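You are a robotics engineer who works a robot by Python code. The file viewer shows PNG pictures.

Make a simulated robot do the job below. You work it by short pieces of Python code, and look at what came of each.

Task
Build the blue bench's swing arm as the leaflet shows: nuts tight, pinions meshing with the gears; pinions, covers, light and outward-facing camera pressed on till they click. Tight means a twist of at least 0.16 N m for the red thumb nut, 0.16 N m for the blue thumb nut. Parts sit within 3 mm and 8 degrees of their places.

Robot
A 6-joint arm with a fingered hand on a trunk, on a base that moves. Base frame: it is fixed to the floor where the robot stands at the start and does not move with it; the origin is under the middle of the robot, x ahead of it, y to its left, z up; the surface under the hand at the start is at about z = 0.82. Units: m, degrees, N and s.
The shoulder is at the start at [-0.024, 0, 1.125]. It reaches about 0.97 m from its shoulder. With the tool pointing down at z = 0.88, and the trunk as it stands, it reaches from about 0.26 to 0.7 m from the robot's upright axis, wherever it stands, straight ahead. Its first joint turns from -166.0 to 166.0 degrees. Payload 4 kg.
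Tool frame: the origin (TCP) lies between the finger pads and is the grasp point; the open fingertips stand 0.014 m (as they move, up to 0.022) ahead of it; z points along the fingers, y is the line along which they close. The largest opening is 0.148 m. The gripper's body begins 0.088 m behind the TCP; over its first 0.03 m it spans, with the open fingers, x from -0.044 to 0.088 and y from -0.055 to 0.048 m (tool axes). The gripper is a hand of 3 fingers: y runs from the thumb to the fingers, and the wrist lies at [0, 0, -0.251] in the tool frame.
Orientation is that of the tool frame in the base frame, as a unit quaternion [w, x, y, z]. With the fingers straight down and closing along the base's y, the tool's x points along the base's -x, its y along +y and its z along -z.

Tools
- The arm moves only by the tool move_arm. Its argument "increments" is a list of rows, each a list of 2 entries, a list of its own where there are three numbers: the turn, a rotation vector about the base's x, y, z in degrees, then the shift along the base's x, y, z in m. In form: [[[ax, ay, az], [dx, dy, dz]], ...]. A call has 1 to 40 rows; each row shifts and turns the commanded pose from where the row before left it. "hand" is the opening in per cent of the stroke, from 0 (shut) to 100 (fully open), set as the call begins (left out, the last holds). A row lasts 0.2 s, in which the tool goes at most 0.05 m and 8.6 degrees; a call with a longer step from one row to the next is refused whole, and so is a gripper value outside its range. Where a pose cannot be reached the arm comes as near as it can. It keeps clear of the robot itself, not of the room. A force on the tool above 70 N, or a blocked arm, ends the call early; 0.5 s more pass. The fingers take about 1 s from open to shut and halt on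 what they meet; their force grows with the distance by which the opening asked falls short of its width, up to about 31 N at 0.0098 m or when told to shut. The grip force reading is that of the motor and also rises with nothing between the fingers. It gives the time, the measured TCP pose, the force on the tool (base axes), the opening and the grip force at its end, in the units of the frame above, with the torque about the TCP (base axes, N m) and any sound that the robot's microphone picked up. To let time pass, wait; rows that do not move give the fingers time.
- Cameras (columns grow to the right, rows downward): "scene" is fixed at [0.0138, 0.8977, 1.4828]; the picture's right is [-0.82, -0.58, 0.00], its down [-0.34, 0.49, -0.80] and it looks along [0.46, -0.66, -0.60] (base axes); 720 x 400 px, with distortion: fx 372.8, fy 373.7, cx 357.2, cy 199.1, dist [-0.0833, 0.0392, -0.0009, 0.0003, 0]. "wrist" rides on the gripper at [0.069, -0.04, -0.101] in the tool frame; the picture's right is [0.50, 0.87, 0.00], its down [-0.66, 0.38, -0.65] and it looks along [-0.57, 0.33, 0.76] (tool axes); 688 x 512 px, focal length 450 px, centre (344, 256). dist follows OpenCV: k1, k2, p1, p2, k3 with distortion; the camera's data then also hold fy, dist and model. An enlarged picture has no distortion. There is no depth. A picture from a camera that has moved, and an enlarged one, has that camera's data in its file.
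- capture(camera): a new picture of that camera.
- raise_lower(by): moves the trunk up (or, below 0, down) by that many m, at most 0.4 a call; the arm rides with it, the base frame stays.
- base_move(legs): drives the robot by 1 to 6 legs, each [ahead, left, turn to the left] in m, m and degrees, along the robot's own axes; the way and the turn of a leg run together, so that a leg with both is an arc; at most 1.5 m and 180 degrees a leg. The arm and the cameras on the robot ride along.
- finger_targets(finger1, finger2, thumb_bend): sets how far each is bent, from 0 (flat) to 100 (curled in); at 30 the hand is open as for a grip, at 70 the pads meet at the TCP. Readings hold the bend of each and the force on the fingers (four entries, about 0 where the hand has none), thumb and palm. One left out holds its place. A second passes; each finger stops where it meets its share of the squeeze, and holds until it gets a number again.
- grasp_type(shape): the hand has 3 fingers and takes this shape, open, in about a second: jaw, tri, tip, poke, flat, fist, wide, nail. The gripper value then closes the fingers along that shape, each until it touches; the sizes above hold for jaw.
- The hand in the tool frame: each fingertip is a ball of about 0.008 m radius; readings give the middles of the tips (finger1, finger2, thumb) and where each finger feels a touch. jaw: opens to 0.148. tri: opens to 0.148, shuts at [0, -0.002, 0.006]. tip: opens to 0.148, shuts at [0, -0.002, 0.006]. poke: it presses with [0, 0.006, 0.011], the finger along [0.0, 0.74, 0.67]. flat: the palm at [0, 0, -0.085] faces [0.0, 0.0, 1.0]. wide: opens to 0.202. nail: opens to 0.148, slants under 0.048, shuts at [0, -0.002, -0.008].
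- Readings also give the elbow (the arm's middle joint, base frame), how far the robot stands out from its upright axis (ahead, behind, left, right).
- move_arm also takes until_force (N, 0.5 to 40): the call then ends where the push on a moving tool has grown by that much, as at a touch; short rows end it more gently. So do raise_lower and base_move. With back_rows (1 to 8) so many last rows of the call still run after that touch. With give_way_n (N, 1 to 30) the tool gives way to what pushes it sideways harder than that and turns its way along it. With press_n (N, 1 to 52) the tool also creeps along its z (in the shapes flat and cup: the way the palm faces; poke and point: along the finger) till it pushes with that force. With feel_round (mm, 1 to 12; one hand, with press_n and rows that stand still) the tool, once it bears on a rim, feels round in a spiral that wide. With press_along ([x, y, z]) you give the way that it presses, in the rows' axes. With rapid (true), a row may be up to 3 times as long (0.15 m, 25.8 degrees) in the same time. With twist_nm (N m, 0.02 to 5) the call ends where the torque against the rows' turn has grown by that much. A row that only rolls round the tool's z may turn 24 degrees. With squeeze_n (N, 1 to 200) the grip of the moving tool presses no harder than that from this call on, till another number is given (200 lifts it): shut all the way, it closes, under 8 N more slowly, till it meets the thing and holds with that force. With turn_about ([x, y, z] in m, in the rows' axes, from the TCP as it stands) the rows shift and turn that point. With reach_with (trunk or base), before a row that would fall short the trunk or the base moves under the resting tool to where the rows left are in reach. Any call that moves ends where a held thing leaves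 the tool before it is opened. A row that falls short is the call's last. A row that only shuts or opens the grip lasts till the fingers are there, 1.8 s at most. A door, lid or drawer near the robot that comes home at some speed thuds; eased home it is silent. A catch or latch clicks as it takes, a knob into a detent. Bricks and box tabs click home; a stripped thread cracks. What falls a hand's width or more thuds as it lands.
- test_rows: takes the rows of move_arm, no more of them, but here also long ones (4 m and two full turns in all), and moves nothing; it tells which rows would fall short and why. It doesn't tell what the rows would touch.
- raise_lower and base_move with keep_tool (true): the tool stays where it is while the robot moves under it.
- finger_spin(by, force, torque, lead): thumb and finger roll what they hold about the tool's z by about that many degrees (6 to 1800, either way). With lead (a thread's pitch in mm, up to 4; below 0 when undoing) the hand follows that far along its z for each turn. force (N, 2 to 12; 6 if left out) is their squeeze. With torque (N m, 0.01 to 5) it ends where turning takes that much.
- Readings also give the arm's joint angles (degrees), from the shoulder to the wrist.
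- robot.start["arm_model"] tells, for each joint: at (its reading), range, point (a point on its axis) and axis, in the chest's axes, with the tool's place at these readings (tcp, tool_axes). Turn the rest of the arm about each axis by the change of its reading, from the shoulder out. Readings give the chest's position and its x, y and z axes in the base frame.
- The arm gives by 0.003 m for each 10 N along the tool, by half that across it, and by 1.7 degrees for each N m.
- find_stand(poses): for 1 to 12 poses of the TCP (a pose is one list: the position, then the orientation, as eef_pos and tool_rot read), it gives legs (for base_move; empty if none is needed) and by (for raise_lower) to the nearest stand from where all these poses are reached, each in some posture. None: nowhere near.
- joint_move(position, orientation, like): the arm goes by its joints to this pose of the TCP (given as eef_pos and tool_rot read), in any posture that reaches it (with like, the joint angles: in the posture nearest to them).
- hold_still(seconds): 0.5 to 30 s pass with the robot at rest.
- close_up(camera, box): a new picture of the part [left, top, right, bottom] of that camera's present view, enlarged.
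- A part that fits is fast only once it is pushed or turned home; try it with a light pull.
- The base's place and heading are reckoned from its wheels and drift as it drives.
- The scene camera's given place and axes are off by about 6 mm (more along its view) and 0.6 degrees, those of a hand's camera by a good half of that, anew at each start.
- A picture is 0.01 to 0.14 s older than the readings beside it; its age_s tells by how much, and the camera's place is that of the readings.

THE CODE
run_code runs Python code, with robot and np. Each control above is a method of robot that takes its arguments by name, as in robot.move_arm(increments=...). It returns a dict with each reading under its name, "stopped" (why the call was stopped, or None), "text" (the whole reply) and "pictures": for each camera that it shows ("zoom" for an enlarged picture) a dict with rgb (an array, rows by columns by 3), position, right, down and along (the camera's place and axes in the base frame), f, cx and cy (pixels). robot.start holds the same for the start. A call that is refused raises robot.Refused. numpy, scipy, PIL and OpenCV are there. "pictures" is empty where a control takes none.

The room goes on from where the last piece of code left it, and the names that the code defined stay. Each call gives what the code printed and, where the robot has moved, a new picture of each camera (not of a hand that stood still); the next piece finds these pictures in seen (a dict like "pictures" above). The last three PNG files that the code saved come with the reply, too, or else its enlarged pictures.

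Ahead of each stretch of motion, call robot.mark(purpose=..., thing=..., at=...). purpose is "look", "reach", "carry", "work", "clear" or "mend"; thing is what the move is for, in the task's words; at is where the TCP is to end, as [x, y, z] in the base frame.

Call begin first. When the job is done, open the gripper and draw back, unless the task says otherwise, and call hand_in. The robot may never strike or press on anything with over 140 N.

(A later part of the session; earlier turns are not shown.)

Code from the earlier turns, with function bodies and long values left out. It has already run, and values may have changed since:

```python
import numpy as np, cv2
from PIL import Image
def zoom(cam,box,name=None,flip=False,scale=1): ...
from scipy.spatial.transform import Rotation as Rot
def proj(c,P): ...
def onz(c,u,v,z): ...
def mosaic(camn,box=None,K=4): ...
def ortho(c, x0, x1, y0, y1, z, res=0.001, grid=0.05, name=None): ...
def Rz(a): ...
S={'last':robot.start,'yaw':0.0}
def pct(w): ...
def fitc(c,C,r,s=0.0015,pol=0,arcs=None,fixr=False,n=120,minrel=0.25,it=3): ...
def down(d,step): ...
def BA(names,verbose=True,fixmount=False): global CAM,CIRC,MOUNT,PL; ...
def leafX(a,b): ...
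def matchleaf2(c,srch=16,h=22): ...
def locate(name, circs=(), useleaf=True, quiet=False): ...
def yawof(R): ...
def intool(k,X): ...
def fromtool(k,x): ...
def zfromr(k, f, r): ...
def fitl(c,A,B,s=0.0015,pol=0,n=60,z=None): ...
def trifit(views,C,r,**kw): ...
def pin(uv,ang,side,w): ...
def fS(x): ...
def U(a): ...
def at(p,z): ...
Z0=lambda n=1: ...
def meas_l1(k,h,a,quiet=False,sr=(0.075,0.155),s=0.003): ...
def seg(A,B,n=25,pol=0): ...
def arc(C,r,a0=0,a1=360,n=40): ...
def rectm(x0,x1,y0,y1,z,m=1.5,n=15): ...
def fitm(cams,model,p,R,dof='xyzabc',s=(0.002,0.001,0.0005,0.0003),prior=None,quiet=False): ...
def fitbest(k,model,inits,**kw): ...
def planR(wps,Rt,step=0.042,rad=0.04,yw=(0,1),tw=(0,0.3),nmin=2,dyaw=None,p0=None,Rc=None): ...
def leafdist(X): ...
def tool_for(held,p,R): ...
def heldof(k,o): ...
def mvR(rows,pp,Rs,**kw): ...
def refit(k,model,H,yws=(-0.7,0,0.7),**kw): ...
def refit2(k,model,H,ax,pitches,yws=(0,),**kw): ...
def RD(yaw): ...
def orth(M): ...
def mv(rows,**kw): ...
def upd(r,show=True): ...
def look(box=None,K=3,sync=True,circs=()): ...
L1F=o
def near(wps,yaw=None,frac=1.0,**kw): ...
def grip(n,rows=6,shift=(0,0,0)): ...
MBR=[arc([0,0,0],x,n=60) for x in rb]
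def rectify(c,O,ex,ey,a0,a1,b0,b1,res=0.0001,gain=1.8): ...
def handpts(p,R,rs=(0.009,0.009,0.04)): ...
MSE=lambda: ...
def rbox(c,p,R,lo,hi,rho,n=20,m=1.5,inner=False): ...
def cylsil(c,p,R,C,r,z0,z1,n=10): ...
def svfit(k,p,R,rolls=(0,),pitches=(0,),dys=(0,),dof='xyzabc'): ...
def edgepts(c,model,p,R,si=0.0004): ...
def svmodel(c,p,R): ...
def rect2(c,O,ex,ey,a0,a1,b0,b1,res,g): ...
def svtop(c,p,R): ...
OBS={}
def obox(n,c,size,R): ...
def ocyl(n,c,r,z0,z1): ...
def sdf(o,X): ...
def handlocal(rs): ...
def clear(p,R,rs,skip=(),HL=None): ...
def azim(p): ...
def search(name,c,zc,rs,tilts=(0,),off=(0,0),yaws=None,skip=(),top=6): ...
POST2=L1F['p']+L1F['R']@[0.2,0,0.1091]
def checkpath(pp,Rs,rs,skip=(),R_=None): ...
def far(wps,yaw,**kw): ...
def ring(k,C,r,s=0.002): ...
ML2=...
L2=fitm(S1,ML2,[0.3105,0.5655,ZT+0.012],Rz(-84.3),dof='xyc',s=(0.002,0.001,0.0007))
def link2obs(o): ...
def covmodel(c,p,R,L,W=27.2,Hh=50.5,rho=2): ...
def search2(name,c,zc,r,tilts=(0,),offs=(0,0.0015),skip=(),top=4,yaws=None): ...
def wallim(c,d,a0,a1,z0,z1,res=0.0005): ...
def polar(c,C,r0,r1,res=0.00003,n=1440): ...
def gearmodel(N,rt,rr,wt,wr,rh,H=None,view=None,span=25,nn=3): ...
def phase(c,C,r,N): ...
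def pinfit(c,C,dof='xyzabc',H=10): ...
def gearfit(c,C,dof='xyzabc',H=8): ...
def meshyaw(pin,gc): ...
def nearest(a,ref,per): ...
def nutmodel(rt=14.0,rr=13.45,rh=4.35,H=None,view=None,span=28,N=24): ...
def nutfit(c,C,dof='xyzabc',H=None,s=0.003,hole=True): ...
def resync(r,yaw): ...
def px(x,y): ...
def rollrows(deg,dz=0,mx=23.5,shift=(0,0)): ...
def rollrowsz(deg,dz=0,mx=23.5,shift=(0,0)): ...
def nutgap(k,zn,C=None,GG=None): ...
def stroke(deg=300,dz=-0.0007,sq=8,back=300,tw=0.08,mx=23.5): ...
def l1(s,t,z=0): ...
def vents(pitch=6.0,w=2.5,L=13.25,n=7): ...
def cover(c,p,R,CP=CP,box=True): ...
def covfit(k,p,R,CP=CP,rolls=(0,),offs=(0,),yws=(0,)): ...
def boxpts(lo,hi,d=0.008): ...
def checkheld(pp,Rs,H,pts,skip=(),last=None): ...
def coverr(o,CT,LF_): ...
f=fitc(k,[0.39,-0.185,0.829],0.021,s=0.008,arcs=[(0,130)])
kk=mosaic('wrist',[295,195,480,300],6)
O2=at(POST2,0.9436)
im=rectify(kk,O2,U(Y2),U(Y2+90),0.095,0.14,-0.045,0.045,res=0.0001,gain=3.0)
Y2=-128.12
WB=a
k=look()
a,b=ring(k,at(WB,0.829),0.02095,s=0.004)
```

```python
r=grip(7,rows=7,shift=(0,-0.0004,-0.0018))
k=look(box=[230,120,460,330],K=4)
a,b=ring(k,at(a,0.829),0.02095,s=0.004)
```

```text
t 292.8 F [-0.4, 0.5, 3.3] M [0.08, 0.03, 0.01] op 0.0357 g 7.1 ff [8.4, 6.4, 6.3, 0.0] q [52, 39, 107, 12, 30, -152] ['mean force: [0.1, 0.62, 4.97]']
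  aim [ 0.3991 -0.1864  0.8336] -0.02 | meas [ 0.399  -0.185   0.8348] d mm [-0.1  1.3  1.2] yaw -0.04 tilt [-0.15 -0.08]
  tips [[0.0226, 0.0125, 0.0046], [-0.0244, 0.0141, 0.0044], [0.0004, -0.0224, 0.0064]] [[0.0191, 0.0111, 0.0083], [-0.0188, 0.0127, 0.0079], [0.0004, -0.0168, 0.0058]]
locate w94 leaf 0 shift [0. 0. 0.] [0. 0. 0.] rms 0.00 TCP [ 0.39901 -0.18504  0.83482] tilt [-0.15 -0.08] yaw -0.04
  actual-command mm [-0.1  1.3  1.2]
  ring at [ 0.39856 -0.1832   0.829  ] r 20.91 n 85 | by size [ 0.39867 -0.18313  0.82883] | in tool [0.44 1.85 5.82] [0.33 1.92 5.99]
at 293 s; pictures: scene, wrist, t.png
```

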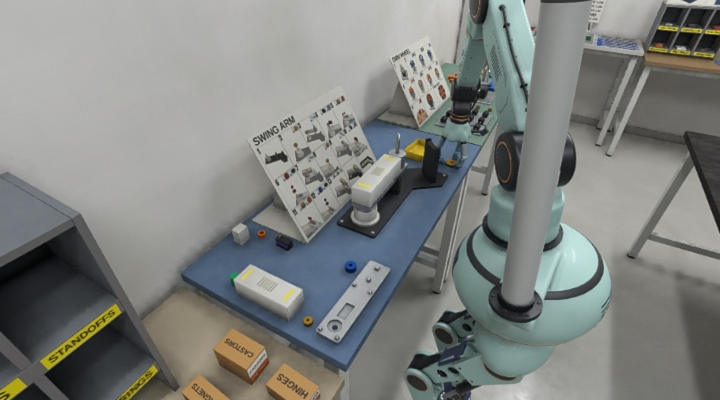

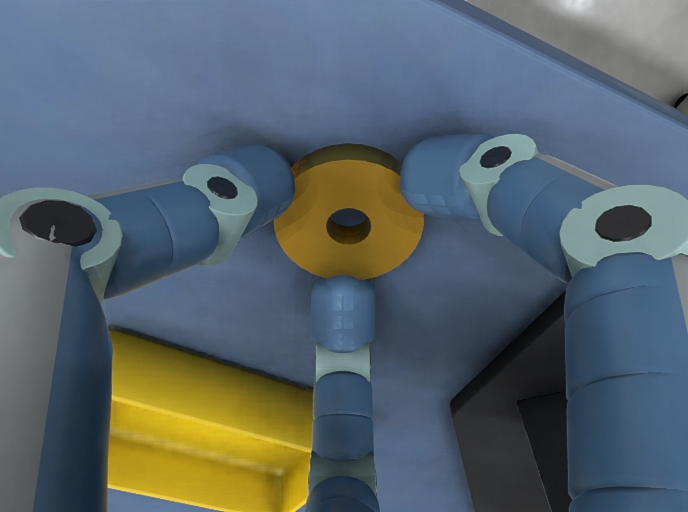

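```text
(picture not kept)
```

```python
robot.mark(purpose='carry',thing='washer',at=[float(POST2[0]),float(POST2[1]),0.941])
r=mv([[[0,0,0],[0,0,d]] for d in (0.002,0.003,0.005,0.005)]);print(r['fingertips'],r.get('touch'))
k=look(box=[230,120,460,330],K=4)
def washm(c,p,R,H=9):
    v=R.T@(c['p']-p);a=np.degrees(np.arctan2(v[1],v[0]))
    return [arc([0,0,0],20.95,n=90),arc([0,0,0],6.3,n=50),arc([0,0,-H],20.95,a-30,a+30,30),arc([0,0,-H],6.3,a+180-35,a+180+35,14)]
def washfit(k,p):
    p=fitc(k,p,0.0063,s=0.002)['C'];o=fitbest(k,washm(k,p,np.eye(3)),[(onz(k,*proj(k,p),p[2]+dz),np.eye(3)) for dz in (-0.002,0,0.002)],dof='xyzab',s=(0.0015,0.0007,0.0004))
    print('  in tool',(intool(k,o['p'])*1e3).round(2),o['res']);return o
o=washfit(k,fromtool(k,[0.0004,0.0019,0.006]))
```

```text
t 294.0 F [-0.2, 0.1, -1.0] M [-0.01, 0.0, 0.0] op 0.0359 g 7.3 ff [6.1, 5.2, 6.1, 0.0] q [52, 37, 108, 12, 31, -152] []
  aim [ 0.399  -0.185   0.8498] -0.04 | meas [ 0.3977 -0.1846  0.8494] d mm [-1.3  0.4 -0.5] yaw 0.01 tilt [-0.14 -0.24]
[[0.0226, 0.0125, 0.0046], [-0.023, 0.0141, 0.0056], [0.0004, -0.0224, 0.0064]] [[0.0192, 0.01, 0.0065], [-0.0185, 0.0129, 0.005], [0.001, -0.0179, 0.0054]]
locate w95 leaf 0 shift [0. 0. 0.] [0. 0. 0.] rms 0.00 TCP [ 0.39774 -0.1846   0.84936] tilt [-0.14 -0.24] yaw 0.01
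  actual-command mm [-1.3  1.4  0.4]
fit p [ 0.39724 -0.18288  0.84317] yaw -0.00 zaxis deg [-0.2  -0.18] inl 163 / 184 rms 0.041 sd [0.09 0.07 0.16 4.83 4.33]
  in tool [0.49 1.74 6.19] {0: (69, 0.02), 1: (50, -0.03), 2: (30, 0.0), 3: (14, -0.03)}
at 294 s; pictures: scene, wrist, t.png
```

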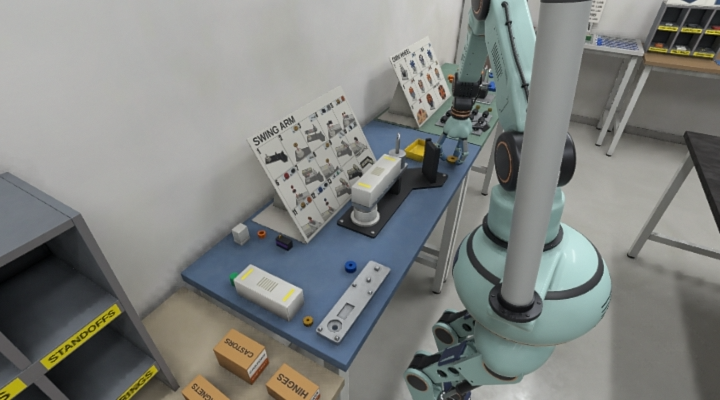

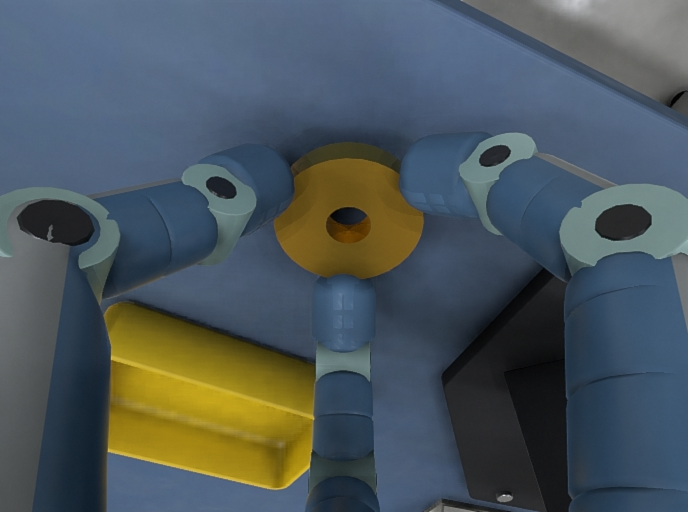

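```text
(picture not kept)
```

```python
H=heldof(k,o)
pt,Rt=tool_for(H,at(POST2,1.0155),np.eye(3))
r=far([at(S['cmd'],0.93),[0.41,-0.16,1.0],[0.46,-0.04,1.04],at(pt,1.035),pt],yawof(Rt),Rt=Rt,rs=0.027,step=0.034,rad=0.03,need=0.004)
k=look()
o=washfit(k,fromtool(k,H['p']))
print((o['p']-at(POST2,1.0004))*1e3)
zoom('wrist',[270,110,430,290],'a.png');None
```

```text
path clearance ((0.0159, 'post2', 'f0'), 15) of 15 rows; end (0.0159, 'post2', 'f0')
t 297.4 F [0.4, 0.4, 0.2] M [0.0, 0.02, -0.01] op 0.0362 g 6.8 ff [6.8, 5.7, 5.3, 0.0] q [23, 9, 115, 3, 49, -115] []
  aim [0.4923 0.0394 1.0217] 0.04 | meas [0.4949 0.0387 1.0222] d mm [ 2.6 -0.8  0.5] yaw -0.12 tilt [-0.47 -0.6 ]
locate w96 leaf 127 shift [-0.19  0.85 -0.16] [ 0.02 -0.    0.02] rms 0.22 TCP [0.49473 0.03952 1.02209] tilt [-0.47 -0.58] yaw -0.10
  actual-command mm [2.4 0.1 0.4]
fit p [0.49419 0.04157 1.01551] yaw -0.00 zaxis deg [-0.3  -0.34] inl 159 / 184 rms 0.058 sd [0.11 0.07 0.19 5.66 5.16]
  in tool [0.49 2.12 6.56] {0: (68, 0.01), 1: (48, -0.05), 2: (30, -0.0), 3: (13, -0.05)}
[ 2.38005811  0.4486158  15.1069206 ]
at 297 s; pictures: scene, wrist, t.png, a.png
```

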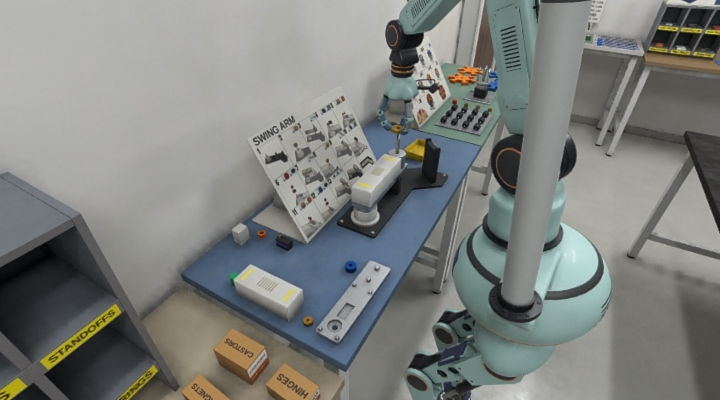

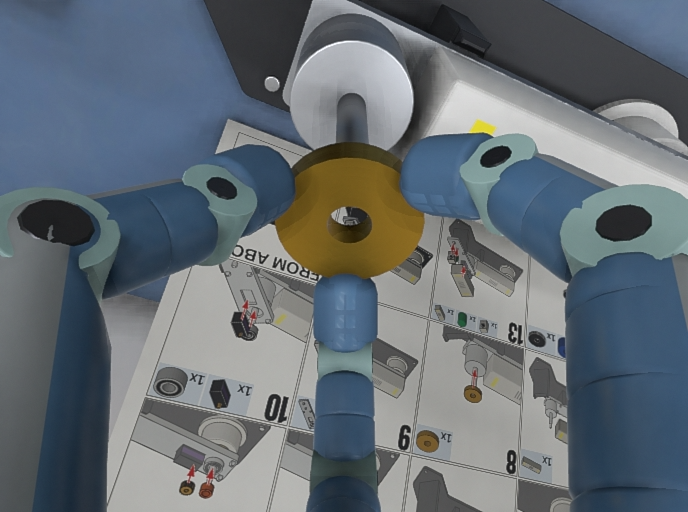

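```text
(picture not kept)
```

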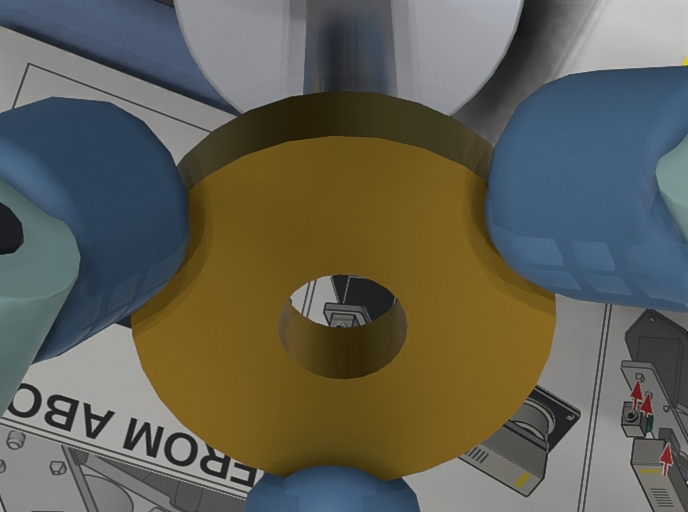

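```python
f=fitc(k,at(POST2,0.9346),0.026,s=0.002);print(f['C'],f['r'],f['n'])
r=mv([[[0,0.3,0],[-0.0016,-0.0003,-0.002]]]+down(0.0175,0.004),until_force=2.5)
k=look()
o=washfit(k,fromtool(k,[0.0005,0.0021,0.0066]))
f=fitc(k,at(POST2,1.0004),0.003,s=0.002);print(f['C'],f['r'],f['n'])
print((o['p']-f['C'])*1e3,(o['p']-at(POST2,1.0004))*1e3)
```

```text
[0.4918758  0.04143501 0.9346    ] 0.02566664938208862 84
t 299.0 F [-0.6, 0.3, -0.4] M [-0.01, -0.02, 0.01] op 0.0357 g 7.1 ff [6.2, 5.8, 4.8, 0.1] q [24, 11, 117, 3, 45, -116] []
  aim [0.4931 0.0392 1.0026] -0.1 | meas [0.4902 0.0379 1.0002] d mm [-3.  -1.3 -2.3] yaw -0.08 tilt [-0.41 -0.57]
locate w97 leaf 114 shift [ 1.11 -0.04  0.31] [ 0.03  0.03 -0.01] rms 0.20 TCP [0.49127 0.03788 1.00055] tilt [-0.44 -0.54] yaw -0.09
  actual-command mm [-0.2 -1.3 -1.8]
fit p [0.49089 0.04    0.99392] yaw 0.00 zaxis deg [ 0.19 -0.06] inl 144 / 184 rms 0.051 sd [0.1  0.07 0.19 5.73 4.61]
  in tool [0.33 2.18 6.62] {0: (69, 0.0), 1: (39, -0.05), 2: (30, 0.02), 3: (6, 0.03)}
[0.49130394 0.04116812 1.0004    ] 0.002954903905280449 86
[-0.41304514 -1.17015838 -6.48077335] [-0.91507938 -1.12625303 -6.48077335]
at 299 s; pictures: scene, wrist, t.png
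```

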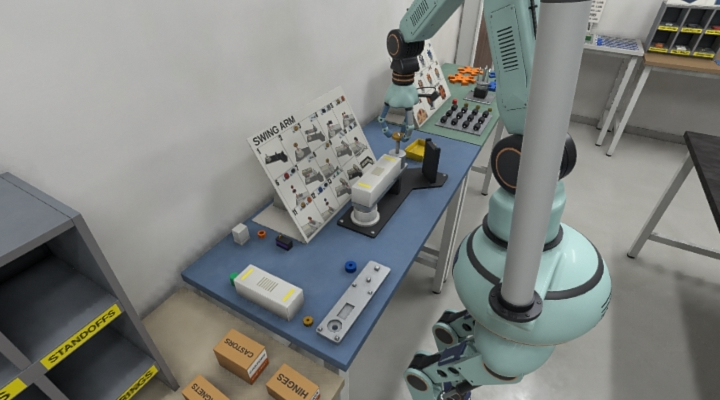

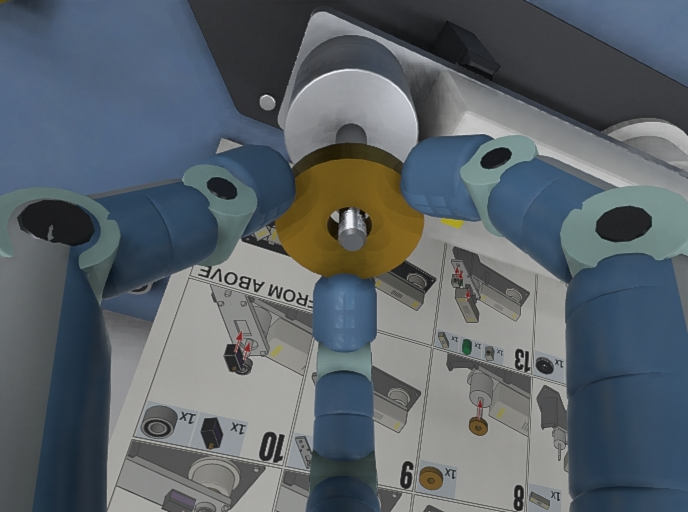

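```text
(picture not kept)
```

```python
print(clear(at(S['cmd'],0.95),RD(0),[0.036]*3,('post2','hub2')))
r=mv([[[0,0,0],[0.0003,0.0007,-0.002]]]+down(0.042,0.005)+down(0.010,0.002),until_force=4.5)
k=look()
o=washfit(k,fromtool(k,[0.0005,0.0021,0.0066]))
print((o['p']-at(POST2,0.9346))*1e3)
```

```text
(0.006, 'cover1', 'f0')
t 302.7 F [0.0, -0.1, 1.7] M [0.01, -0.04, 0.03] op 0.0358 g 6.6 ff [6.9, 5.9, 5.7, 0.1] q [23, 16, 119, 4, 37, -116] ["stopped in row 15: the force on the tool changed by as much as was asked; the commanded pose now lies on the row's line, as far along as the tool got"]
  aim [0.4916 0.0386 0.9466] -0.09 | meas [0.4897 0.0393 0.9501] d mm [-1.8  0.7  3.5] yaw -0.16 tilt [-0.42 -0.59]
locate w98 leaf 83 shift [1.45 0.69 0.07] [ 0.02 -0.02  0.05] rms 0.26 TCP [0.49119 0.03999 0.95013] tilt [-0.4  -0.56] yaw -0.11
  actual-command mm [1.4 0.7 0.1]
fit p [0.49084 0.04199 0.94331] yaw -0.00 zaxis deg [-0.09 -0.07] inl 123 / 184 rms 0.046 sd [0.11 0.07 0.19 5.23 5.03]
  in tool [0.3  2.07 6.8 ] {0: (61, -0.0), 1: (29, -0.04), 2: (30, 0.02), 3: (3, 0.07)}
[-0.96546915  0.86095461  8.70635288]
at 303 s; pictures: scene, wrist, t.png
```

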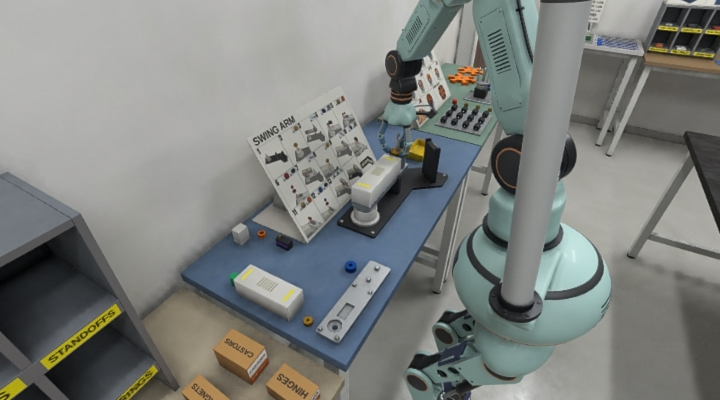

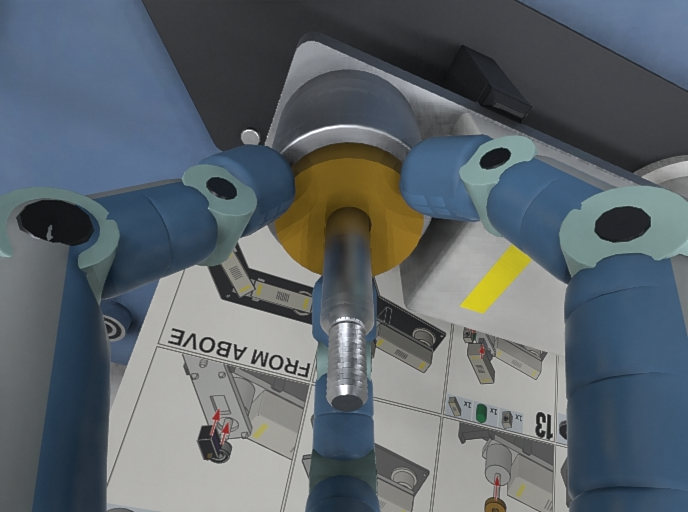

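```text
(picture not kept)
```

```python
for m in ML2: print((m[0].min(0)*1e3).round(1),(m[0].max(0)*1e3).round(1),len(m[0]))
ocyl('washB',POST2,0.021,0.9346,0.9435)
def l2(s,t,z=0,F=None):
    F=L2 if F is None else F;return F['p']+F['R']@np.array([s,t,z])*1e-3
hov=l2(57,12.5,60);print(hov,L2['yaw'])
robot.mark(purpose='clear',thing='washer',at=[0.491,0.04,1.03])
r=mv(Z0(2)+[[[0,0,0],[0,0,d]] for d in (0.004,0.012)],hand=pct(0.05))
robot.mark(purpose='reach',thing='link 2',at=[float(hov[0]),float(hov[1]),0.836])
r=far([at(S['cmd'],1.045),[0.42,0.20,1.03],[0.35,0.43,0.95],hov],L2['yaw'],rs=0.055,hand=pct(0.098),yw=(0.2,0.95),rad=0.025,need=0.004)
k=look()
o=fitbest(k,ML2,[(L2['p']+[dx,dy,0],L2['R']) for dx in (-0.002,0,0.002) for dy in (-0.002,0,0.002)],s=(0.002,0.001,0.0005),dof='xyzc');print(o['res'])
im=rectify(k,o['p'],o['R'][:,0],o['R'][:,1],-0.035,0.21,-0.04,0.04,res=0.00018,gain=1.0);Image.fromarray(im).save('a.png')
```

```text
[-20.  28.   0.] [190.  28.   0.] 60
[-20. -28.   0.] [190. -28.   0.] 60
[-15.7 -15.7   0. ] [15.7 15.7  0. ] 60
[-30.1 -12.    0. ] [-30.1  12.    0. ] 10
[200. -18.   0.] [200.  18.   0.] 10
[ 23.5 -10.5   0. ] [ 61.5 -10.5   0. ] 15
[23.5 10.5  0. ] [61.5 10.5  0. ] 15
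[22. -9.  0.] [22.  9.  0.] 15
[63. -9.  0.] [63.  9.  0.] 15
[0.3286913  0.51015667 0.892     ] -84.20935151523597
t 304.6 F [-0.3, -0.1, -0.3] M [0.03, 0.01, -0.02] op 0.0506 g 0.1 ff [0.1, 0.1, 0.1, 0.1] q [23, 14, 119, 4, 40, -115] []
  aim [0.4912 0.04   0.9661] -0.11 | meas [0.4888 0.0401 0.9661] d mm [-2.4  0.1 -0. ] yaw -0.08 tilt [-0.47 -0.63]
  path clearance ((0.0181, 'cover1', 'f0'), 1) of 19 rows; end (0.0408, 'l2peg2', 'f1')
t 308.8 F [-0.7, -0.2, -0.2] M [0.0, -0.02, -0.01] op 0.0953 g 0.1 ff [0.0, 0.1, 0.0, 0.0] q [-54, 23, 128, -15, 25, 62] []
  aim [0.3287 0.5102 0.892 ] -84.17 | meas [0.3295 0.5101 0.8907] d mm [ 0.9 -0.  -1.3] yaw -84.19 tilt [0.19 0.04]
locate w99 leaf 16 shift [-0.31 -0.71  0.36] [-0.01 -0.02 -0.03] rms 0.30 TCP [0.32923 0.50943 0.89105] tilt [0.2  0.03] yaw -84.22
  actual-command mm [ 0.5 -0.7 -0.9]
fit p [0.31162 0.56587 0.8316 ] yaw -84.42 zaxis deg [0. 0.] inl 186 / 260 rms 0.043 sd [0.04 0.07 0.1  0.35]
{0: (55, 0.0), 1: (46, -0.01), 2: (15, -0.04), 3: (0, None), 4: (10, 0.07), 5: (15, -0.07), 6: (15, 0.05), 7: (15, 0.07), 8: (15, -0.02)}
at 309 s; pictures: scene, wrist, t.png, a.png
```

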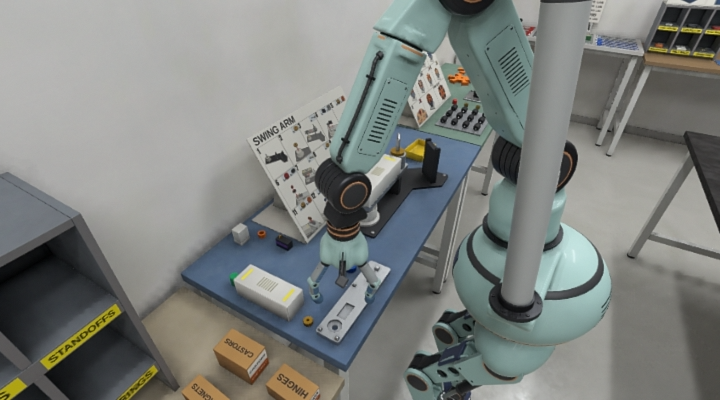

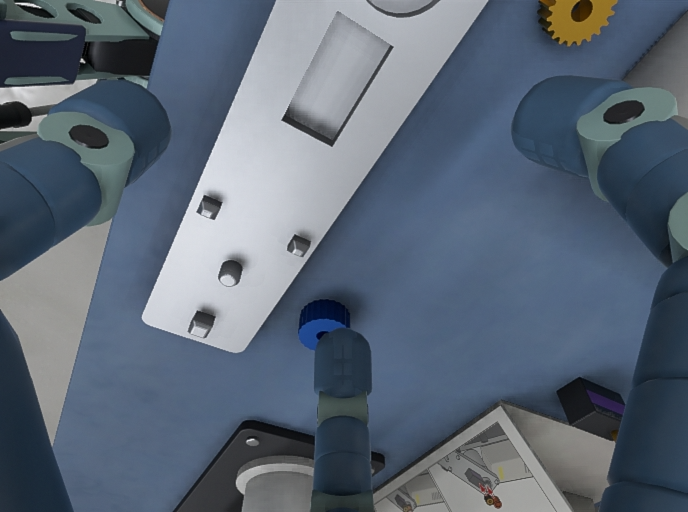

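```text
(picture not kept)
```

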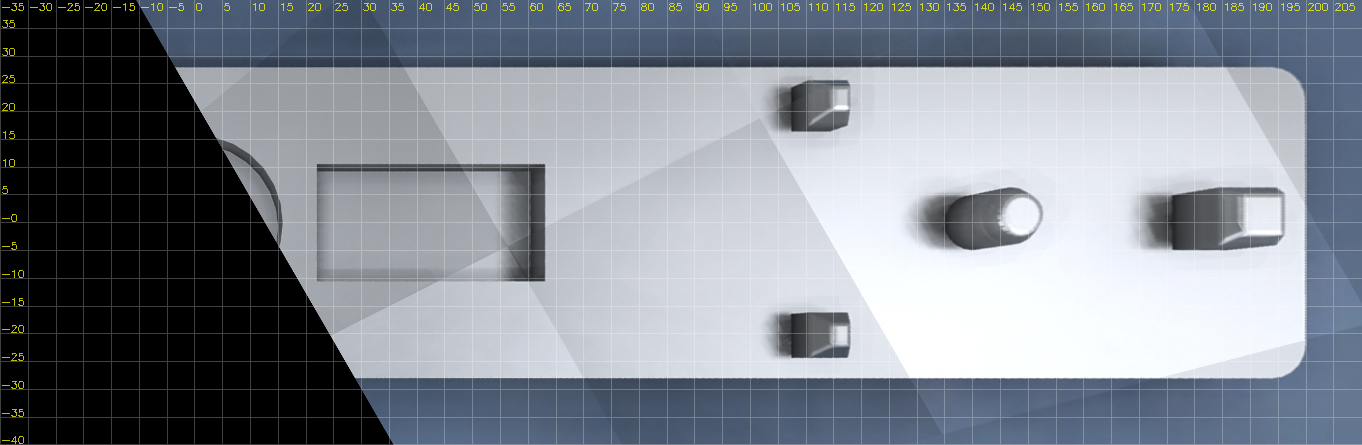

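```python
L2=o;link2obs(L2)
ML2b=ML2+[seg([107.5,t-3,0],[107.5,t+3,0],8) for t in (20.3,-20.3)]+[seg([176,-4,0],[176,4,0],8)]
tg=at(l2(57,13.2),0.842);print(tg,clear(at(tg,0.8355),RD(L2['yaw']),[0.0557]*3))
r=near([at(tg,0.87),tg],yaw=L2['yaw'],step=0.015,rad=0.005,post=down(0.009,0.0015),until_force=5)
k=look()
o=fitbest(k,ML2b,[(L2['p']+[dx,dy,0],L2['R']) for dx in (-0.002,0,0.002) for dy in (-0.002,0,0.002)],s=(0.002,0.001,0.0005));print(o['res'],intool(k,o['p'])*1e3)
```

```text
[0.33030208 0.51042939 0.842     ] (0.004, 'link2', 'f1')
t 312.3 F [-0.2, 0.3, 1.0] M [-0.06, -0.05, 0.0] op 0.0952 g 0.0 ff [0.0, 0.8, 0.1, 0.0] q [-53, 31, 128, -21, 17, 67] []
  aim [0.3303 0.5104 0.833 ] -84.42 | meas [0.3304 0.5108 0.8346] d mm [0.1 0.4 1.6] yaw -84.12 tilt [0.24 0.12]
locate w100 leaf 0 shift [0. 0. 0.] [0. 0. 0.] rms 0.00 TCP [0.33037 0.51084 0.83458] tilt [0.24 0.12] yaw -84.12
  actual-command mm [ 0.4 -0.1  0.9]
fit p [0.31185 0.56616 0.83144] yaw -84.40 zaxis deg [-0.24 -0.05] inl 226 / 284 rms 0.050 sd [0.04 0.06 0.13 0.68 2.96 0.35]
{0: (59, -0.0), 1: (50, -0.0), 2: (31, -0.02), 3: (0, None), 4: (7, -0.05), 5: (15, -0.06), 6: (15, 0.08), 7: (15, 0.12), 8: (15, -0.02), 9: (4, 0.12), 10: (7, 0.04), 11: (8, 0.02)} [ 56.92815772 -12.76912945   3.1856538 ]
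at 312 s; pictures: scene, wrist, t.png
```

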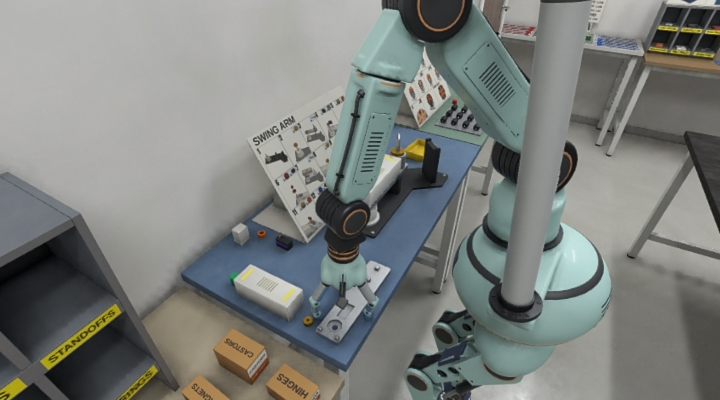

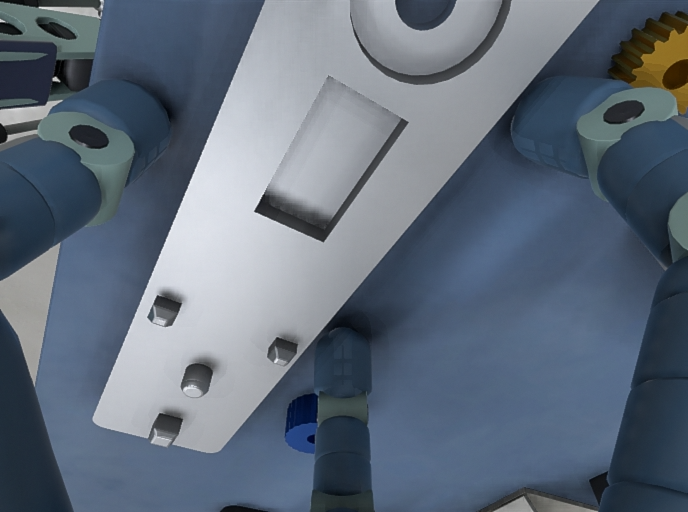

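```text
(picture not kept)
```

```python
r=mv(Z0(5),hand=pct(0.0635),squeeze_n=16);print(r['fingertips'],r.get('touch'))
k=look()
o=fitbest(k,ML2b,[(o['p']+[dx,dy,0],o['R']) for dx in (-0.003,0,0.003) for dy in (-0.001,0.001)],s=(0.002,0.001,0.0005));print(intool(k,o['p'])*1e3)
H=heldof(k,o)
robot.mark(purpose='carry',thing='link 2',at=[0.4665,-0.0115,0.958])
r=mv([[[0,0,0],[0,0,d]] for d in (0.002,0.004,0.005,0.005)]);print(r['fingertips'],r.get('touch'))
k=look()
o=refit2(k,ML2b,H,L2['yaw']+90,(0,1,2,4),yws=(-0.6,0,0.6));print(intool(k,o['p'])*1e3,np.degrees(k['TR'].T@o['R'][:,2])[:2])
```

```text
t 314.2 F [2.0, 0.3, 0.5] M [-0.05, 0.04, 0.01] op 0.0676 g 12.3 ff [9.2, 8.6, 16.7, 0.1] q [-53, 31, 127, -21, 18, 67] ['mean force: [0.86, 0.1, 0.8]']
  aim [0.3304 0.5108 0.8346] -84.12 | meas [0.3304 0.5108 0.8345] d mm [ 0.1 -0.1 -0.1] yaw -84.11 tilt [0.1  0.12]
[[0.0292, 0.0209, 0.0055], [-0.0301, 0.0207, 0.005], [0.0001, -0.0457, 0.006]] [[0.0296, 0.0151, 0.0051], [-0.0302, 0.0146, 0.0053], [0.0, -0.0414, 0.0056]]
locate w101 leaf 0 shift [0. 0. 0.] [0. 0. 0.] rms 0.00 TCP [0.33044 0.51075 0.83449] tilt [0.1  0.12] yaw -84.11
  actual-command mm [ 0.4 -0.2  0.5]
fit p [0.3116  0.56599 0.83149] yaw -84.35 zaxis deg [-0.27 -0.05] inl 215 / 284 rms 0.053 sd [0.05 0.06 0.14 0.75 3.11 0.37]
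[ 56.87991774 -13.07877091   3.07888812]
t 315.4 F [0.0, -0.3, -3.2] M [0.16, -0.04, -0.04] op 0.0677 g 13.4 ff [9.5, 8.4, 18.0, 0.1] q [-53, 29, 127, -18, 20, 64] []
  aim [0.3304 0.5108 0.8505] -84.11 | meas [0.3312 0.5109 0.8505] d mm [0.8 0.2 0. ] yaw -83.99 tilt [-0.16  0.21]
[[0.0291, 0.0188, 0.0052], [-0.03, 0.0182, 0.0049], [0.0008, -0.0473, 0.0066]] [[0.0303, 0.014, 0.0052], [-0.0307, 0.0125, 0.0051], [-0.0007, -0.0412, 0.006]]
locate w102 leaf 0 shift [0. 0. 0.] [0. 0. 0.] rms 0.00 TCP [0.33123 0.51093 0.85051] tilt [-0.16  0.21] yaw -83.99
  actual-command mm [1.1 0.1 0.4]
fit p [0.31117 0.56575 0.84831] yaw -84.57 zaxis deg [-0.49 -1.49] inl 214 / 284 rms 0.052 sd [0.05 0.07 0.14 0.66 3.56 0.39]
[ 56.60719164 -14.21018764   2.44997182] [-1.21111966 -0.77888013]
at 315 s; pictures: scene, wrist, t.png
```

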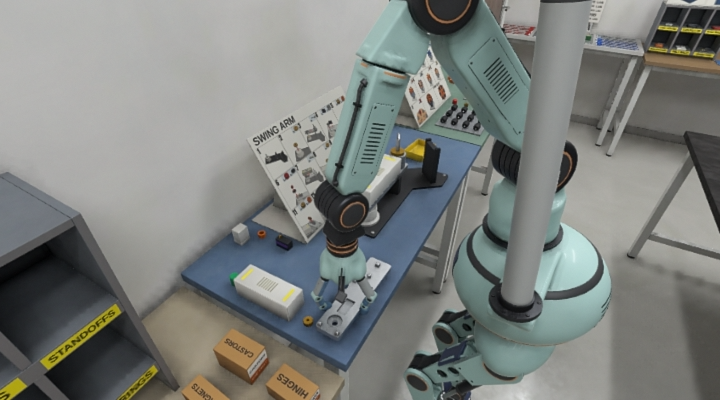

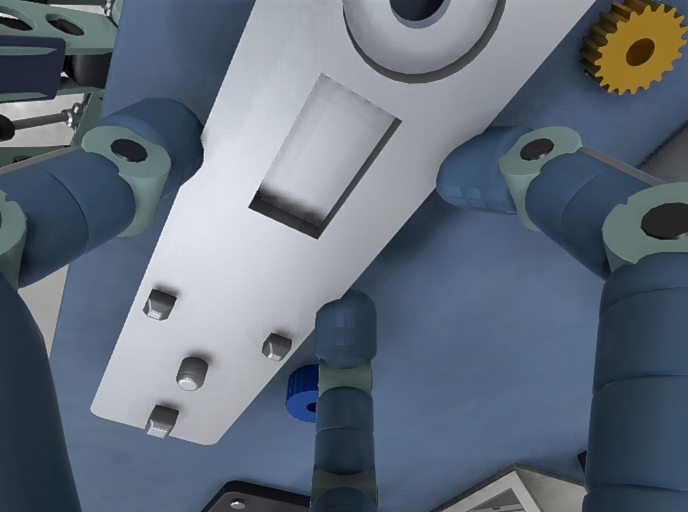

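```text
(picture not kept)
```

```python
H=heldof(k,o)
P2xy=np.array([0.4914,0.0413])
pt,Rt=tool_for(H,at(P2xy,1.020),Rz(Y2));print(pt,yawof(Rt),np.degrees(Rt[:2,2]))
wps=[at(S['cmd'],0.90),[0.36,0.40,1.0],[0.43,0.15,1.042],at(pt,1.042),pt]
sk=('link2','l2end','l2peg0','l2peg1','l2peg2','l2peg3')
pp,Rs=far(wps,yawof(Rt),Rt=Rt,rs=0.045,skip=sk,test=True,step=0.036,rad=0.03,tw=(0.1,0.5),yw=(0.2,0.9))
checkheld(pp,Rs,H,boxpts([-0.030,-0.028,-0.012],[0.2,0.028,0]),skip=sk)
r=far(wps,yawof(Rt),Rt=Rt,step=0.036,rad=0.03,tw=(0.1,0.5),yw=(0.2,0.9))
k=look()
o=refit2(k,ML2b,H,Y2+90,(0,1,2,4),yws=(-0.6,0,0.6));print(intool(k,o['p'])*1e3,np.degrees(k['TR'].T@o['R'][:,2])[:2])
```

```text
[ 0.4682504  -0.01222085  1.02345259] -127.52691467660613 [-1.3555084  -0.48586216]
  path clearance ((0.0254, 'pinA', 'f0'), 1) of 24 rows; end (0.0288, 'post2', 'f0')
24 every row is in reach
fingertips at the last pose, as now bent (base frame): [[0.5, -0.001, 1.018], [0.464, -0.047, 1.019], [0.43, 0.017, 1.018]]
  held clearance [(0.0075, 'post2', 24), (0.0177, 'pinA', 1), (0.0195, 'blue', 1), (0.052, 'lug-1', 24), (0.052, 'lug1', 24)] of 24
t 320.7 F [-0.1, -0.3, -3.5] M [0.02, -0.09, 0.0] op 0.0677 g 13.7 ff [10.1, 8.9, 18.9, 0.0] q [31, 10, 115, 3, 50, 4] []
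  aim [ 0.4683 -0.0122  1.0235] -127.35 | meas [ 0.4668 -0.0126  1.0243] d mm [-1.5 -0.4  0.9] yaw -127.25 tilt [-1.46 -0.68]
locate w103 leaf 0 shift [0. 0. 0.] [0. 0. 0.] rms 0.00 TCP [ 0.46678 -0.0126   1.02433] tilt [-1.46 -0.68] yaw -127.25
  actual-command mm [-1.5 -0.4  0.9]
fit p [0.48942 0.04122 1.02175] yaw -127.68 zaxis deg [-0.95 -0.65] inl 207 / 284 rms 0.048 sd [0.04 0.06 0.13 2.17 2.47 0.36]
[ 56.58720636 -14.54028573   1.37125813] [-2.51265969 -1.10726885]
at 321 s; pictures: scene, wrist, t.png
```

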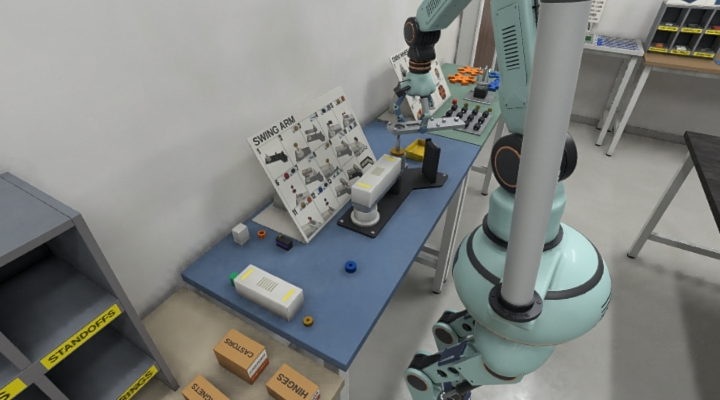

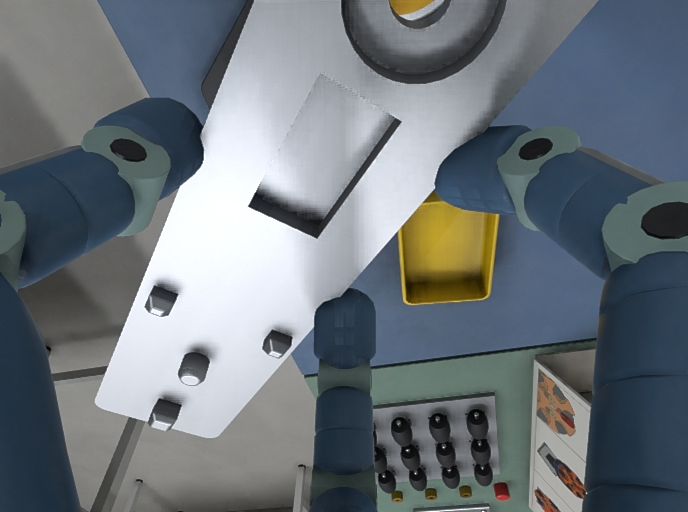

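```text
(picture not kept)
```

```python
H=heldof(k,o)
pt,Rt=tool_for(H,at(P2xy,1.014)-[0.0005,0,0],Rz(Y2)@Rot.from_rotvec([0,np.radians(-0.3),0]).as_matrix())
r=near([pt],Rt=Rt,step=0.004,tw=(0,1),post=down(0.012,0.003),until_force=2.5)
k=look()
o=refit2(k,ML2b,H,Y2+90,(0,1),yws=(-0.6,0,0.6));print(intool(k,o['p'])*1e3,np.degrees(k['TR'].T@o['R'][:,2])[:2])
zoom('wrist',[330,0,520,100],'a.png');None
```

```text
t 322.2 F [-1.6, 0.3, -3.8] M [0.07, -0.17, -0.01] op 0.0677 g 14.3 ff [10.1, 8.9, 18.9, 0.0] q [30, 12, 115, 2, 48, 7] []
  aim [ 0.4679 -0.0123  1.0059] -127.68 | meas [ 0.471  -0.0123  1.0039] d mm [ 3.1 -0.  -1.9] yaw -127.79 tilt [-2.42 -1.32]
locate w104 leaf 0 shift [0. 0. 0.] [0. 0. 0.] rms 0.00 TCP [ 0.47104 -0.01234  1.00393] tilt [-2.42 -1.32] yaw -127.79
  actual-command mm [ 2.1 -0.3 -1.3]
fit p [0.49413 0.04128 1.00052] yaw -128.21 zaxis deg [ 0.05 -0.18] inl 207 / 284 rms 0.051 sd [0.05 0.07 0.13 2.36 2.54 0.36]
[ 56.61788081 -14.58825991   1.19965847] [-2.63406484 -0.95111341]
at 322 s; pictures: scene, wrist, t.png, a.png
```

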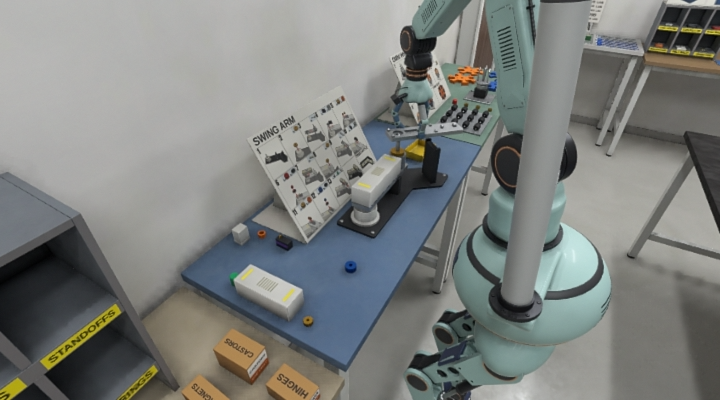

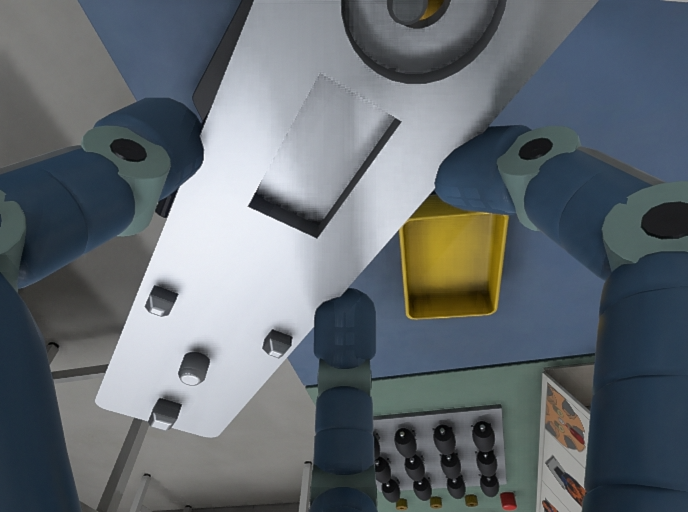

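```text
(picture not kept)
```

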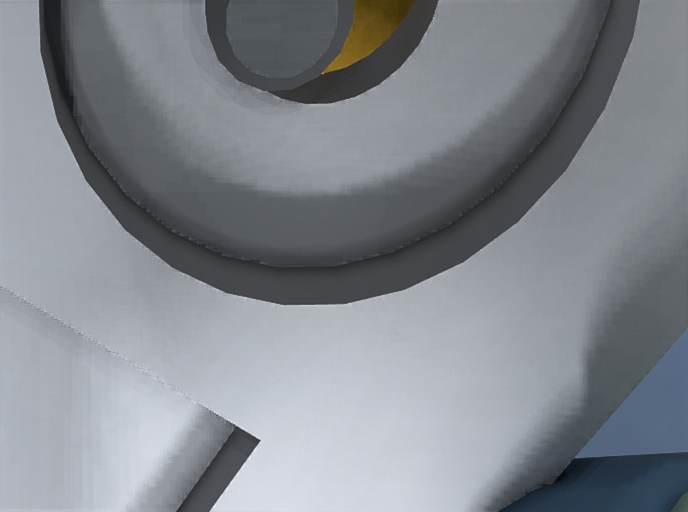

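```python
f=fitc(k,at(P2xy,1.0004),0.003,s=0.0008);print(f['C'],f['r'],f['n'],zfromr(k,f,0.00296))
e=o['p']-f['C'];print(e*1e3)
H=heldof(k,o)
r=mv([[[0,0,0],[float(-e[0]*0.55),float(-e[1]*0.55),-0.002]]]+down(0.027,0.005),until_force=4)
k=look()
o=refit2(k,ML2b,H,Y2+90,(-1,0,1),yws=(-0.6,0,0.6));print(intool(k,o['p'])*1e3,np.degrees(k['TR'].T@o['R'][:,2])[:2])
f=fitc(k,at(P2xy,1.0004),0.003,s=0.002);print(f['C'],f['r'],f['n'],zfromr(k,f,0.00296))
```

```text
[0.49167922 0.04118638 1.0004    ] 0.0033494002155847564 50 [0.49103627 0.04389407 1.0116196 ]
[2.44888017 0.09502846 0.12194075]
t 324.1 F [0.4, -0.7, -4.5] M [0.05, -0.14, -0.03] op 0.0678 g 14.2 ff [10.2, 8.9, 19.1, 0.0] q [30, 15, 117, 2, 43, 6] []
  aim [ 0.4697 -0.0124  0.9749] -127.79 | meas [ 0.4676 -0.0125  0.9763] d mm [-2.1 -0.1  1.3] yaw -127.80 tilt [-2.27 -1.28]
locate w105 leaf 0 shift [0. 0. 0.] [0. 0. 0.] rms 0.00 TCP [ 0.46759 -0.01251  0.97627] tilt [-2.27 -1.28] yaw -127.80
  actual-command mm [-0.6 -0.3  0.4]
fit p [0.49063 0.04112 0.97308] yaw -128.19 zaxis deg [-0.33 -0.27] inl 206 / 284 rms 0.049 sd [0.05 0.07 0.14 2.69 3.24 0.37]
[ 56.5911535  -14.63975862   1.07972911] [-2.8220893 -1.10873  ]
[0.49058802 0.04198315 1.0004    ] 0.0038571584705887475 78 [0.48869682 0.0471595  1.01643365]
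at 324 s; pictures: scene, wrist, t.png
```

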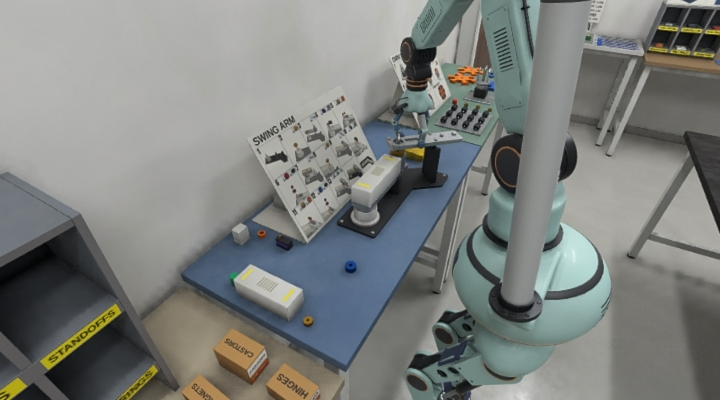

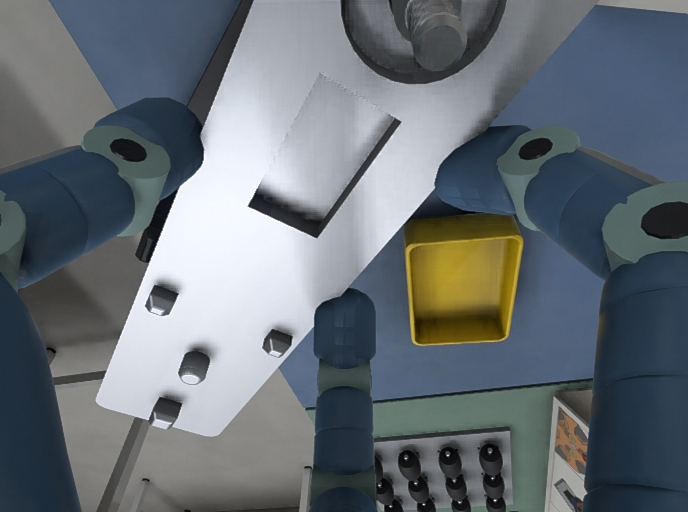

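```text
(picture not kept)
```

```python
kk=mosaic('wrist',[110,170,230,290],6);kk['p']=k['p'];kk['R']=k['R']
ims=[rectify(kk,at(o['p'],z_),U(o['yaw']),U(o['yaw']+90),0.10,0.135,-0.042,-0.02,res=0.00005,gain=4.0) for z_ in (0.9555,)]
kr=CAM['rest']
ims+=[rectify(kr,at(P2xy,z_),U(Y2),U(Y2+90),0.10,0.135,-0.042,-0.02,res=0.00005,gain=3.0) for z_ in (0.9555,)]
Image.fromarray(np.vstack(ims)).save('a.png')
```

```text
at 324 s; pictures: a.png
```

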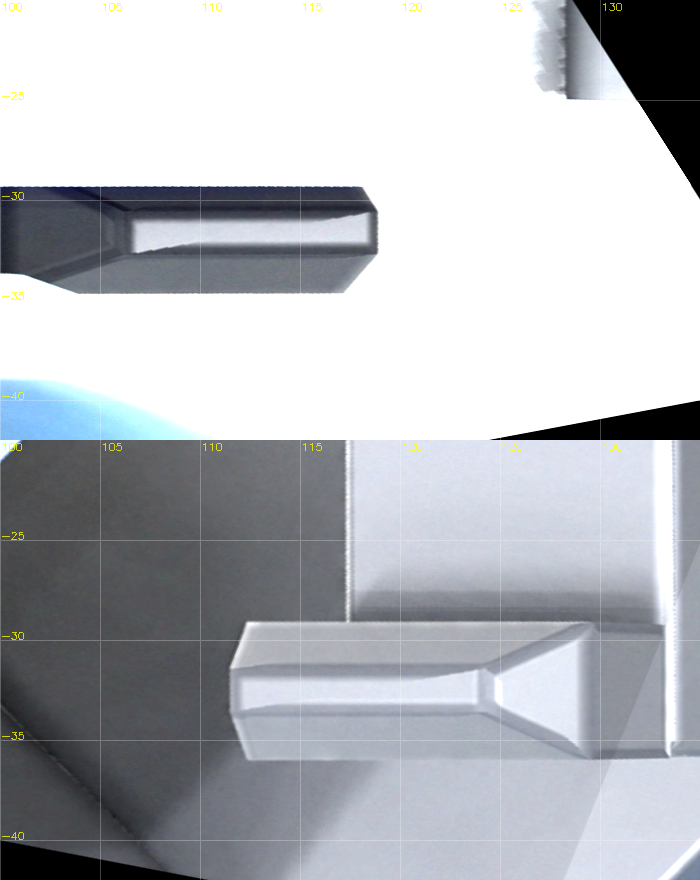

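```python
H=heldof(k,o)
d=U(Y2+90)*0.0002
r=mv([[[0,0,0.2],[float(d[0]),float(d[1]),-0.002]]]+down(0.008,0.004)+down(0.014,0.002),until_force=6)
k=look()
o=refit2(k,ML2b,H,Y2+90,(-1,0,1),yws=(-0.6,0,0.6));print(intool(k,o['p'])*1e3,np.degrees(k['TR'].T@o['R'][:,2])[:2])
```

```text
t 326.4 F [-0.6, 0.1, -1.3] M [0.04, -0.13, 0.04] op 0.0677 g 15.1 ff [10.5, 10.3, 20.8, 0.1] q [30, 17, 118, 2, 40, 7] ["stopped in row 9: the force on the tool changed by as much as was asked; the commanded pose now lies on the row's line, as far along as the tool got"]
  aim [ 0.4677 -0.0126  0.9523] -127.6 | meas [ 0.468  -0.0131  0.9593] d mm [ 0.3 -0.5  7. ] yaw -127.85 tilt [-2.38 -1.31]
locate w106 leaf 0 shift [0. 0. 0.] [0. 0. 0.] rms 0.00 TCP [ 0.46801 -0.01312  0.95927] tilt [-2.38 -1.31] yaw -127.85
  actual-command mm [0. 0. 0.]
fit p [0.4908  0.04102 0.9559 ] yaw -127.96 zaxis deg [ 0.2  -0.06] inl 203 / 284 rms 0.055 sd [0.06 0.11 0.17 2.68 2.82 0.45]
[ 56.82400802 -15.21097302   1.17973926] [-2.41861259 -0.8720115 ]
at 326 s; pictures: scene, wrist, t.png
```

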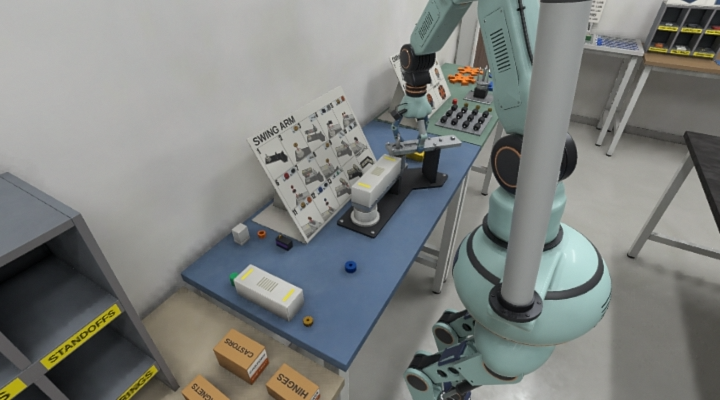

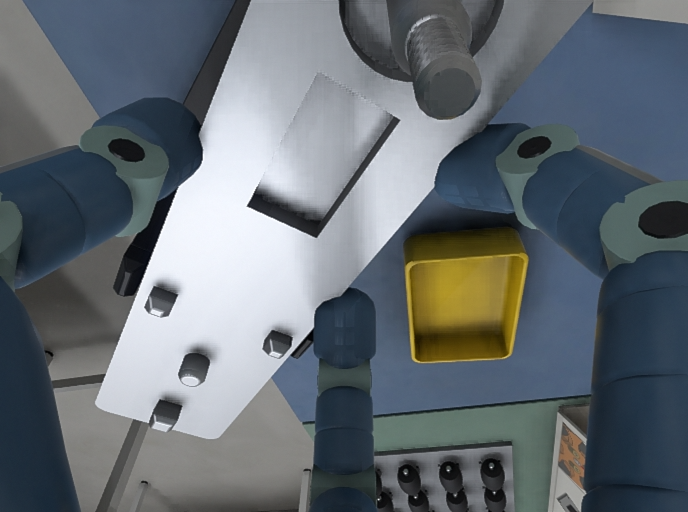

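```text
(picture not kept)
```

```python
L2F=dict(p=np.array([0.4914,0.0413,0.9553]),R=Rz(-128.05),yaw=-128.05)
k91=CAM['w91']
f=fitc(k91,[0.724,-0.023,0.8336],0.015,s=0.008);print(f['C'],f['r'],f['n']);BB=f['C']
f2=fitc(k91,[0.738,-0.089,0.828],0.0063,s=0.008);print(f2['C'],f2['r'],f2['n'])
im=ortho(k91,0.62,0.80,-0.13,0.03,0.8336,res=0.0002,grid=0.02,name='a.png')
k85=CAM['w85'];im=ortho(k85,0.69,0.79,-0.14,-0.04,0.828,res=0.0002,grid=0.01,name='b.png')
print(MBR[0][0][0],[ (np.linalg.norm(m[0][0,:2]).round(5),m[0][0,2]) for m in MBR])
```

```text
[ 0.72717138 -0.02428697  0.8336    ] 0.008912845233462887 120
[ 0.74003689 -0.09118135  0.828     ] 0.006165119417467434 118
[0.01497314 0.         0.        ] [(np.float64(0.01497), np.float64(0.0)), (np.float64(0.01239), np.float64(0.0)), (np.float64(0.0088), np.float64(0.0)), (np.float64(0.00623), np.float64(0.0))]
at 326 s; pictures: a.png, b.png
```

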